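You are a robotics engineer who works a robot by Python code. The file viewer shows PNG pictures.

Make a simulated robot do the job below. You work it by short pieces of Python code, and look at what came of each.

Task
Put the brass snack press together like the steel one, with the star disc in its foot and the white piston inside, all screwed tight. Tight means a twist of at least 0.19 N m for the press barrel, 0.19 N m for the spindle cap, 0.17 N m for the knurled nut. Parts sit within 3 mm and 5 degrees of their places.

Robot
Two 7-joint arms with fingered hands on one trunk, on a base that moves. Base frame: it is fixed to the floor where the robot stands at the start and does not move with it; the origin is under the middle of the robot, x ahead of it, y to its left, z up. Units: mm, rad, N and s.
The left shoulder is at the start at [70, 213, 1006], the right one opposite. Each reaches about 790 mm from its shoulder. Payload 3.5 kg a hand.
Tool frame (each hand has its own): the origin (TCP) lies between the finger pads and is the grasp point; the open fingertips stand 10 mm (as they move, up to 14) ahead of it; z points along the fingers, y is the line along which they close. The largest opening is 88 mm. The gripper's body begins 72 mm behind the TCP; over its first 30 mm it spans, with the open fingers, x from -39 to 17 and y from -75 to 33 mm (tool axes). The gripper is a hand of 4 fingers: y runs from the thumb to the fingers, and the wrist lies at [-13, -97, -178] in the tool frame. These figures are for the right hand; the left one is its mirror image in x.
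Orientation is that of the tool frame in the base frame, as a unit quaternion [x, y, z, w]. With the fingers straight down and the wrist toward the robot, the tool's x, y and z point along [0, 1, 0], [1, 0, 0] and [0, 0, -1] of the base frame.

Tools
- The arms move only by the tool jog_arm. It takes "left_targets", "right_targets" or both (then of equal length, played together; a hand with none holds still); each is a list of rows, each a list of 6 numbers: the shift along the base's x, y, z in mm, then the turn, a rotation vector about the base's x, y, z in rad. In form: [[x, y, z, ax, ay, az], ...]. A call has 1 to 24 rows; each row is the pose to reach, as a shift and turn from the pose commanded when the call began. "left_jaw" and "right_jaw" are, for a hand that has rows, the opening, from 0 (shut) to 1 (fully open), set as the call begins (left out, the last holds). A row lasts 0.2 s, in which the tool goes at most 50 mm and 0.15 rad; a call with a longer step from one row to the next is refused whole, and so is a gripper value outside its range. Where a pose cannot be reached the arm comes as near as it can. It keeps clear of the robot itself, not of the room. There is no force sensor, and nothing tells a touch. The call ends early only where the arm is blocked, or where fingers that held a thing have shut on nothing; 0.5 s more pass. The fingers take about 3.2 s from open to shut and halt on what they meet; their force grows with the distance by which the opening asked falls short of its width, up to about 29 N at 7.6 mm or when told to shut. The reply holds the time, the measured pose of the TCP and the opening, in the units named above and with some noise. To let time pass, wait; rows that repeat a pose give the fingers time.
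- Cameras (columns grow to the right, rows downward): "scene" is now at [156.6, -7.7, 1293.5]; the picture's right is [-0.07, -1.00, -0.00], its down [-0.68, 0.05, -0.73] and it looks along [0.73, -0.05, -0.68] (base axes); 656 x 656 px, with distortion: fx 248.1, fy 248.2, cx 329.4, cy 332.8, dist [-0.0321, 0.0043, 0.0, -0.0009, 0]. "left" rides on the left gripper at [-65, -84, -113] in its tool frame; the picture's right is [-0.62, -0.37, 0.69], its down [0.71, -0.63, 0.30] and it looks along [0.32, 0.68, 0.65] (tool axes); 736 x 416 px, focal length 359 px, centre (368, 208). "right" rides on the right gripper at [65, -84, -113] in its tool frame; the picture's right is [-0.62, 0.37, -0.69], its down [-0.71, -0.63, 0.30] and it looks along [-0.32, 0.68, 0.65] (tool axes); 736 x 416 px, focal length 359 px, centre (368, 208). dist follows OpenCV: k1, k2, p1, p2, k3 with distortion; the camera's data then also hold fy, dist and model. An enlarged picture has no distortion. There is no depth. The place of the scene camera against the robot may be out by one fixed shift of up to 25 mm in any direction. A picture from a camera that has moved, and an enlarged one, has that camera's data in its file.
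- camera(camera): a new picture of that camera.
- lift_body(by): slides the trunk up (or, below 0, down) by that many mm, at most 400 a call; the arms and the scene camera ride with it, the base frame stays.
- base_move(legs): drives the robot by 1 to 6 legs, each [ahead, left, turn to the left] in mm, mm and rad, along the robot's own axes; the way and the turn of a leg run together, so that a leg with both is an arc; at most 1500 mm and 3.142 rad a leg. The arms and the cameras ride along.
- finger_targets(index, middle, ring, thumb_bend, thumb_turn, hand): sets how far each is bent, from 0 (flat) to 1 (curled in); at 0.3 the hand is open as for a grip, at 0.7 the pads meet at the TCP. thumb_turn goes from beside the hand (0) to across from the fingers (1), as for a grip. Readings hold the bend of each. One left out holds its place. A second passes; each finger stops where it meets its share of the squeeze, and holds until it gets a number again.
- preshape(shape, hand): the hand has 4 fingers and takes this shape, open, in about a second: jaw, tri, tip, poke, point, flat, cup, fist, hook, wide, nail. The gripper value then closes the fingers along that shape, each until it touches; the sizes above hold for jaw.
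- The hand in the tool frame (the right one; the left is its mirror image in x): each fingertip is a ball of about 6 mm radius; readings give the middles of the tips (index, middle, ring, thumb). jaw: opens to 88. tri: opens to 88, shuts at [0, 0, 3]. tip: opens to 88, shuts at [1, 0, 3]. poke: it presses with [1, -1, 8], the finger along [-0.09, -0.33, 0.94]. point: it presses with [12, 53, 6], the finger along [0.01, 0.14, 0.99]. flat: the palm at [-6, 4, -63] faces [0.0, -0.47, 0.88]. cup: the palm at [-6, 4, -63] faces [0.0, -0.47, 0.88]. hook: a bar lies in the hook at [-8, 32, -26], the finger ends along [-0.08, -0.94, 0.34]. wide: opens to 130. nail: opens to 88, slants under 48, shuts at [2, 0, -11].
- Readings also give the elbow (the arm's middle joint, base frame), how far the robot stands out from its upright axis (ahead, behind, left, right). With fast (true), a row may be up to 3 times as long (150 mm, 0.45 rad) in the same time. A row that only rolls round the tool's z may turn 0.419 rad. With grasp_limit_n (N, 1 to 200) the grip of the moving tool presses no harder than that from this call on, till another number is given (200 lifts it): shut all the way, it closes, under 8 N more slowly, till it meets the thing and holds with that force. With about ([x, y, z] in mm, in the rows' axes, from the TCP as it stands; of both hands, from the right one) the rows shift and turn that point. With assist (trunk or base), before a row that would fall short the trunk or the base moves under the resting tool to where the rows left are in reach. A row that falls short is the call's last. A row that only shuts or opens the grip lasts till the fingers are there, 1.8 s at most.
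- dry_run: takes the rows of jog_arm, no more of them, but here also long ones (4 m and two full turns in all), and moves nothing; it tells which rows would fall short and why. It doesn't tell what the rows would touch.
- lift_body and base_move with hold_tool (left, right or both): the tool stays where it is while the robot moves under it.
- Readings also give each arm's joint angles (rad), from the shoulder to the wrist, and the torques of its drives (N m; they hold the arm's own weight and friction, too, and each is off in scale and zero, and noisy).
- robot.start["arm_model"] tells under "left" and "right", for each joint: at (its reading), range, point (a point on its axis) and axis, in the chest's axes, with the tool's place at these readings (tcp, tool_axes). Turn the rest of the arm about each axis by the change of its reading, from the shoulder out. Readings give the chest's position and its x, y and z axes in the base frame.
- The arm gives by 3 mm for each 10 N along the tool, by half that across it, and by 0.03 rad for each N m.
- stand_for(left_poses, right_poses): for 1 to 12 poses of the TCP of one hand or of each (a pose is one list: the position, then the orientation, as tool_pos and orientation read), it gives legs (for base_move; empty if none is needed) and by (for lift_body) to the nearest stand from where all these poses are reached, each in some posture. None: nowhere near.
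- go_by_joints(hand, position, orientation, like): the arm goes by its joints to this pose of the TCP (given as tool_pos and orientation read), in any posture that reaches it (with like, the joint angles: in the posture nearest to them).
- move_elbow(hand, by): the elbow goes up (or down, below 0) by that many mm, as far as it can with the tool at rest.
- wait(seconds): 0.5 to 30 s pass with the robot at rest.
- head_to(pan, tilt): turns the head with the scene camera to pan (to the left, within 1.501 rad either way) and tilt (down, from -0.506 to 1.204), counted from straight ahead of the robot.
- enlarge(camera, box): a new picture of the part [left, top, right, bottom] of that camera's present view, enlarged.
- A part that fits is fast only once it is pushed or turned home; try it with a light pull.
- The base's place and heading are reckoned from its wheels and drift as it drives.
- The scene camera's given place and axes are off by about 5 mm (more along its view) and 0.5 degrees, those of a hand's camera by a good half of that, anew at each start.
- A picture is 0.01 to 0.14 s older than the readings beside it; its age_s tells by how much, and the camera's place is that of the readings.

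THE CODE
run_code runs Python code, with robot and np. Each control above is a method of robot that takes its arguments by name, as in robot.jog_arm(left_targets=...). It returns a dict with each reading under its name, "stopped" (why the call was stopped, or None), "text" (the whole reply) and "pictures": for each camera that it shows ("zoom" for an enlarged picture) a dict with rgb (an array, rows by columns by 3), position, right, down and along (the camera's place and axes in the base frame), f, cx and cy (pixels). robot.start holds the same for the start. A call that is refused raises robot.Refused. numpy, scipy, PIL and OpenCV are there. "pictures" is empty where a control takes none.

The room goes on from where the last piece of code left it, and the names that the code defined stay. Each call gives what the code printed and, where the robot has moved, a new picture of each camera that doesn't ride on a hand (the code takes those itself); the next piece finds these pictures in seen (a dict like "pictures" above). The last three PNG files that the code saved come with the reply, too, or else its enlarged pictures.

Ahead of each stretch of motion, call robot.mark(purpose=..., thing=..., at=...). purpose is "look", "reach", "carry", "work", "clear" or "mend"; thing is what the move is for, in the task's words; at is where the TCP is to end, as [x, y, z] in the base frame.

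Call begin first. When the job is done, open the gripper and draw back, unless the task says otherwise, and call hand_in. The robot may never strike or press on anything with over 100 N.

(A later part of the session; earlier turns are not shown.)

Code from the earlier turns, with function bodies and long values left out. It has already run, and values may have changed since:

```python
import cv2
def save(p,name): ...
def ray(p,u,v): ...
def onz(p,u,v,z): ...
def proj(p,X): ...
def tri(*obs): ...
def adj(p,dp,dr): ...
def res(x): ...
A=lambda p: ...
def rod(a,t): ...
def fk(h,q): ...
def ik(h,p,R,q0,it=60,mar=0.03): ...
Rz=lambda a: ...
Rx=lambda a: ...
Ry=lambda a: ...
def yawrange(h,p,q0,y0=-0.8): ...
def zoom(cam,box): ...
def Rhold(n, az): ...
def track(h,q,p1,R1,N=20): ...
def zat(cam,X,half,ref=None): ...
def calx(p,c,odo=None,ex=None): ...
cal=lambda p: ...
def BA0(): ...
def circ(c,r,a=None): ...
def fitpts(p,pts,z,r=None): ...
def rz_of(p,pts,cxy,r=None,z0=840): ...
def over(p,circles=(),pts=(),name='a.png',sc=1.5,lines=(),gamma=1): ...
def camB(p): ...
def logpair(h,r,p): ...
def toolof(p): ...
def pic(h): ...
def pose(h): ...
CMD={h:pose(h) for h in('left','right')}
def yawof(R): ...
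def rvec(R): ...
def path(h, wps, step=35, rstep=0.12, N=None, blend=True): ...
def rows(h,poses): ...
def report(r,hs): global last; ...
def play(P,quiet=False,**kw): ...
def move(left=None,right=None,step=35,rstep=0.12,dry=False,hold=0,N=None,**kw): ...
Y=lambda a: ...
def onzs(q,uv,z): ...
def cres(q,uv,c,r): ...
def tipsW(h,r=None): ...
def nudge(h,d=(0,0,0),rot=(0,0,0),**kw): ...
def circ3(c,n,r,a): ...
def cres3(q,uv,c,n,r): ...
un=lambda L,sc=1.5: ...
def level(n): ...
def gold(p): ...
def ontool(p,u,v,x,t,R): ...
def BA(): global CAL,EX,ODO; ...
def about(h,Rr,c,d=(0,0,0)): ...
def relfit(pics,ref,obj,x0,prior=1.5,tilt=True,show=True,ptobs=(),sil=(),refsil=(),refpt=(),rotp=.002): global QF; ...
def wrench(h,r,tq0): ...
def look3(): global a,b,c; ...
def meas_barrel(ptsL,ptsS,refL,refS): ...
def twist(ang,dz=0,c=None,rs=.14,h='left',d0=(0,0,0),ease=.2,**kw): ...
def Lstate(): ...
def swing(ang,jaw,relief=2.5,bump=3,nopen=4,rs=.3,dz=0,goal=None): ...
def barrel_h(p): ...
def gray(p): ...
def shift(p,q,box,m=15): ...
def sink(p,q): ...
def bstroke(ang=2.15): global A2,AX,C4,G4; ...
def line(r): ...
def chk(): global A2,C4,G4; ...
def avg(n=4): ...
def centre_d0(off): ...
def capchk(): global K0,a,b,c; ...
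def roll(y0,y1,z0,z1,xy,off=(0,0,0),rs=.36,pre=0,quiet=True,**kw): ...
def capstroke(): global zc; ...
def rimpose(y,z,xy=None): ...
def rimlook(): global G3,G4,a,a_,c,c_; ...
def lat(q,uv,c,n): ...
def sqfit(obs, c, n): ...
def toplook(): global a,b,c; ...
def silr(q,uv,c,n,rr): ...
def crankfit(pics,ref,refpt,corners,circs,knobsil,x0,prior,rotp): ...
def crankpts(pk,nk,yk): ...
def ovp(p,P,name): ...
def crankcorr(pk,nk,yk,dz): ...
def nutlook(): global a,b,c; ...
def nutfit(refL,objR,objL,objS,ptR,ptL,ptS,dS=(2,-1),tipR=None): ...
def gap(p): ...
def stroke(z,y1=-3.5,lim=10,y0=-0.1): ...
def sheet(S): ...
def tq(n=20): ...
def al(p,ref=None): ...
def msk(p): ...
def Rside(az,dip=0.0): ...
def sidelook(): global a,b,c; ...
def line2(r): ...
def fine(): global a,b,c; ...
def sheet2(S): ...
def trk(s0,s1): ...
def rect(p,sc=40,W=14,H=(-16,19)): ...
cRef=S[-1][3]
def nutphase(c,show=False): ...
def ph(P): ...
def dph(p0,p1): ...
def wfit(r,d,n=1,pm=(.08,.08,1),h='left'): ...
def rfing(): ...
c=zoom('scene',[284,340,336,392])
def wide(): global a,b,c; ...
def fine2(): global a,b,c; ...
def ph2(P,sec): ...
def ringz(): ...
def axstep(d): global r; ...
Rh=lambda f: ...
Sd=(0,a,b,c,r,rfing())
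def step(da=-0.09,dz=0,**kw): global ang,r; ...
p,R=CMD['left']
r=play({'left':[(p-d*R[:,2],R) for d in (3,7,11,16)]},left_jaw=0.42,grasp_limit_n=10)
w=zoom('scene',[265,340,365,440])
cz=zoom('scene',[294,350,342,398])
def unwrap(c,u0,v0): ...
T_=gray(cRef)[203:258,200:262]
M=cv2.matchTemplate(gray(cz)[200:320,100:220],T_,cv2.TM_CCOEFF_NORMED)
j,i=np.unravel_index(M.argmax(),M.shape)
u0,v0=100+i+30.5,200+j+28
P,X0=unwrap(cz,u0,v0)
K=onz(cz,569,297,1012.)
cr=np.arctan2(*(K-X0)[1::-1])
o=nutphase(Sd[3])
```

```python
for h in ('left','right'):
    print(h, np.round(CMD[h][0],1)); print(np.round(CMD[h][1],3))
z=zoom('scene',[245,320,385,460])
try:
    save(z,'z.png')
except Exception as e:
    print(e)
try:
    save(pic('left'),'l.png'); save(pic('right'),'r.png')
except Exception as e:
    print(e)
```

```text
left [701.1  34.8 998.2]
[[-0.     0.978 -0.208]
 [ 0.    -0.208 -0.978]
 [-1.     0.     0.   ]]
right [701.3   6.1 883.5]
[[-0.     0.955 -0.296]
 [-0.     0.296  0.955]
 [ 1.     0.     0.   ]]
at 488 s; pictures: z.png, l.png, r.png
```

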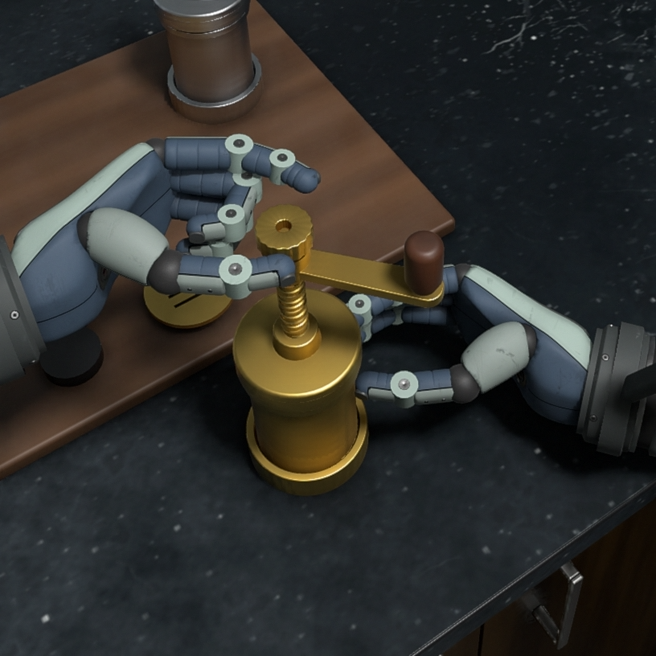

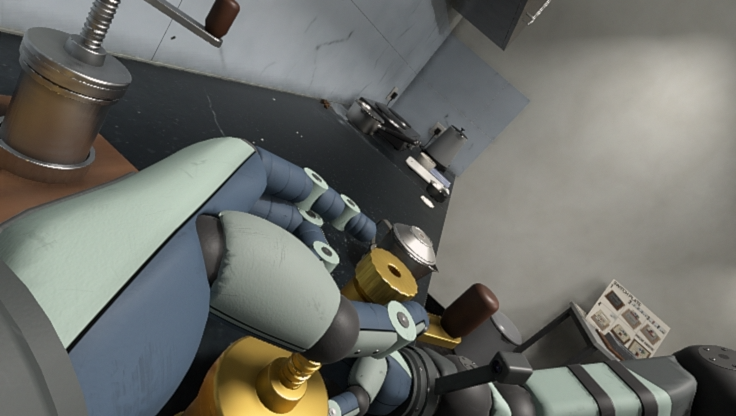

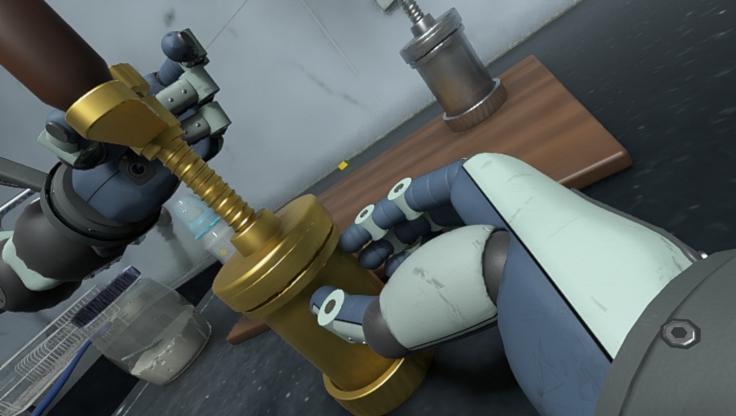

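```python
pl,Rl=CMD['left']; pr,Rr=CMD['right']
pl=pl.copy();pr=pr.copy()
L=[(pl-Rl[:,2]*45+[0,0,8],Rl),(pl-Rl[:,2]*95+[0,0,50],Rl)]
Rr_=[(pr-Rr[:,2]*50+[0,0,3],Rr),(pr-Rr[:,2]*95+[-20,-10,40],Rr)]
move(left=L,right=Rr_,step=14,dry=True)
robot.mark(purpose='clear',thing='brass snack press',at=[float(v) for v in Rr_[-1][0]])
r=move(left=L,right=Rr_,step=14,left_jaw=1,right_jaw=1)
save(zoom('scene',[235,290,395,450]),'z.png')
save(pic('left'),'l.png'); save(pic('right'),'r.png')
```

```text
10 every row is in reach
left fingertips at the last pose, as now bent (base frame): [[744.0, 120.0, 1049.0], [726.0, 168.0, 1042.0], [725.0, 175.0, 1028.0], [696.0, 131.0, 1049.0]]
right fingertips at the last pose, as now bent (base frame): [[723.0, -86.0, 931.0], [725.0, -86.0, 917.0], [731.0, -87.0, 903.0], [693.0, -97.0, 927.0]]
["left joints allow a turn about the tool's z of: [1.396, -2.443]", "right joints allow a turn about the tool's z of: [2.618, -0.873]"]
left t 492.7 pos [ 721.   127.4 1051.5] err [ 0.2 -0.4  3.3] [-0.001 -0.     0.002] yaw -0.207 w 79.6
   tips [[0.3, 47.4, 2.8], [7.2, -2.9, -40.5], [21.1, -5.9, -45.2], [0.0, -51.4, 1.6]] bend [0.32, 0.93, 0.95, 0.34, 0.98]
   q [1.73, 1.18, 1.047, 1.885, -0.351, -0.456, -0.065] tq [10.71, -1.66, 6.4, 1.08, -1.14, -0.04, -0.2]
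right t 492.7 pos [708.  -94.9 924.7] err [-1.3 -0.3  1.2] [-0.002  0.001 -0.001] yaw 0.299 w 81.5
   tips [[5.1, 47.1, 3.6], [-10.7, 49.5, 3.0], [-22.6, 50.2, -0.9], [0.5, -49.9, 1.7]] bend [0.32, 0.3, 0.3, 0.35, 0.97]
   q [1.431, 0.953, 0.937, 1.67, -0.651, -0.527, -0.175] tq [12.72, 1.37, 4.73, 1.89, -1.34, -0.1, -0.08]
at 494 s; pictures: scene, z.png, l.png, r.png
```

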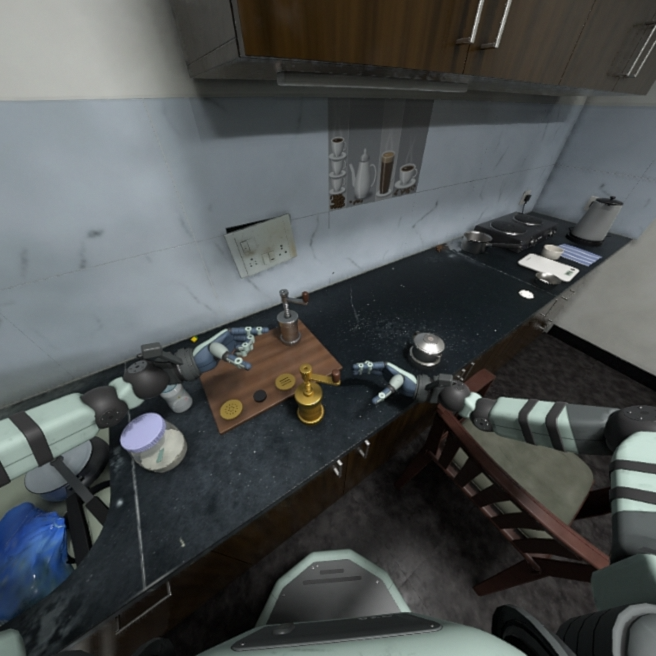

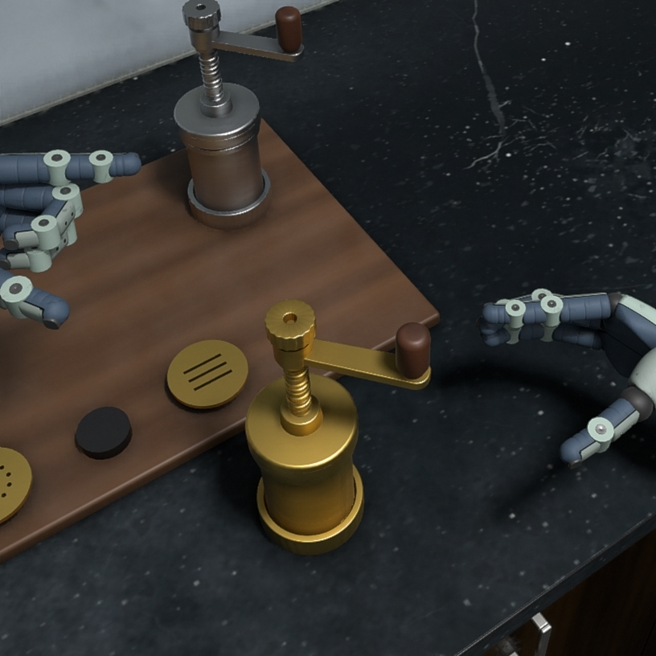

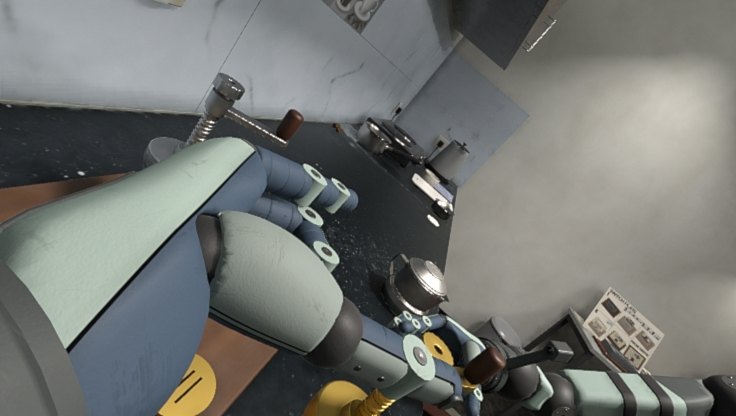

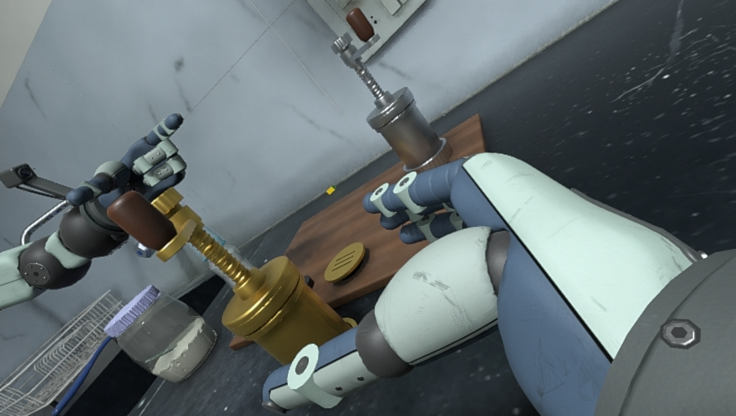

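```python
save(zoom('scene',[278,356,348,426]),'a.png')
save(zoom('scene',[262,284,326,348]),'b.png')
save(zoom('right',[95,170,365,400]),'c.png')
```

```text
at 497 s; pictures: a.png, b.png, c.png
```

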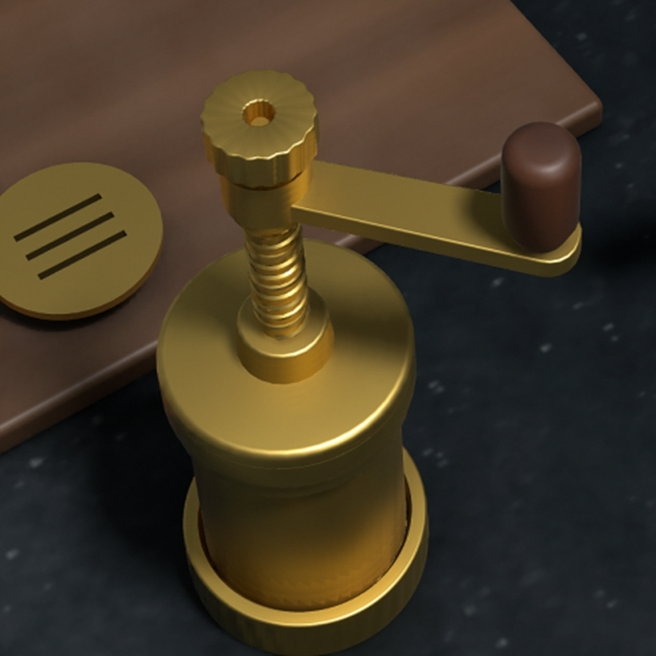

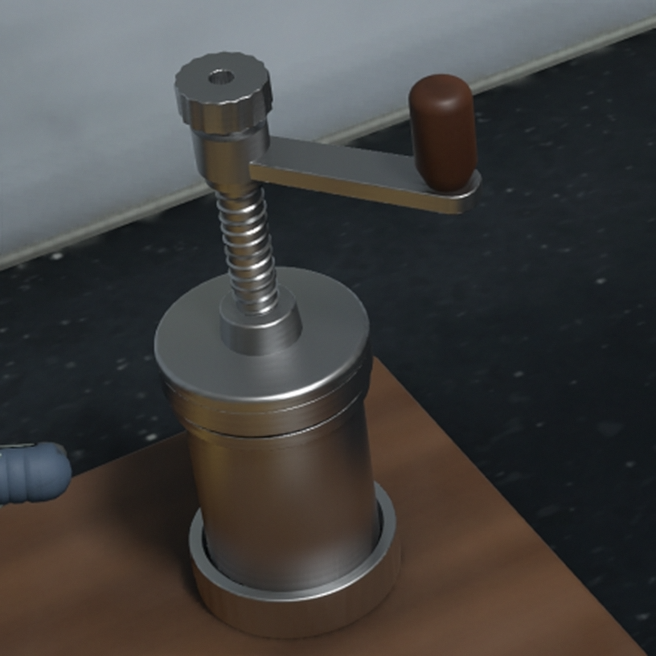

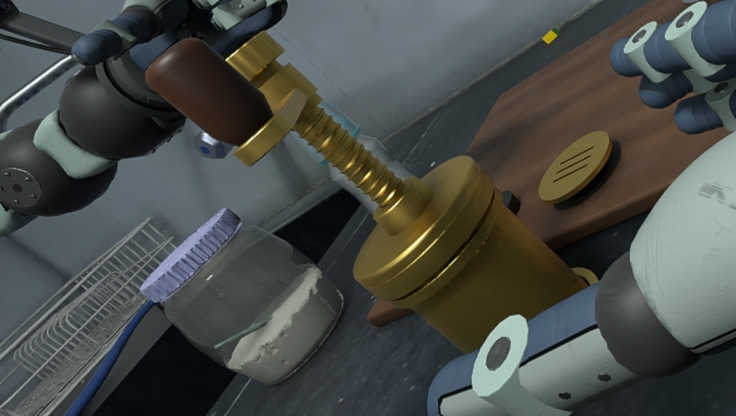

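Request:
hand_in()

```text
Handed in.
```

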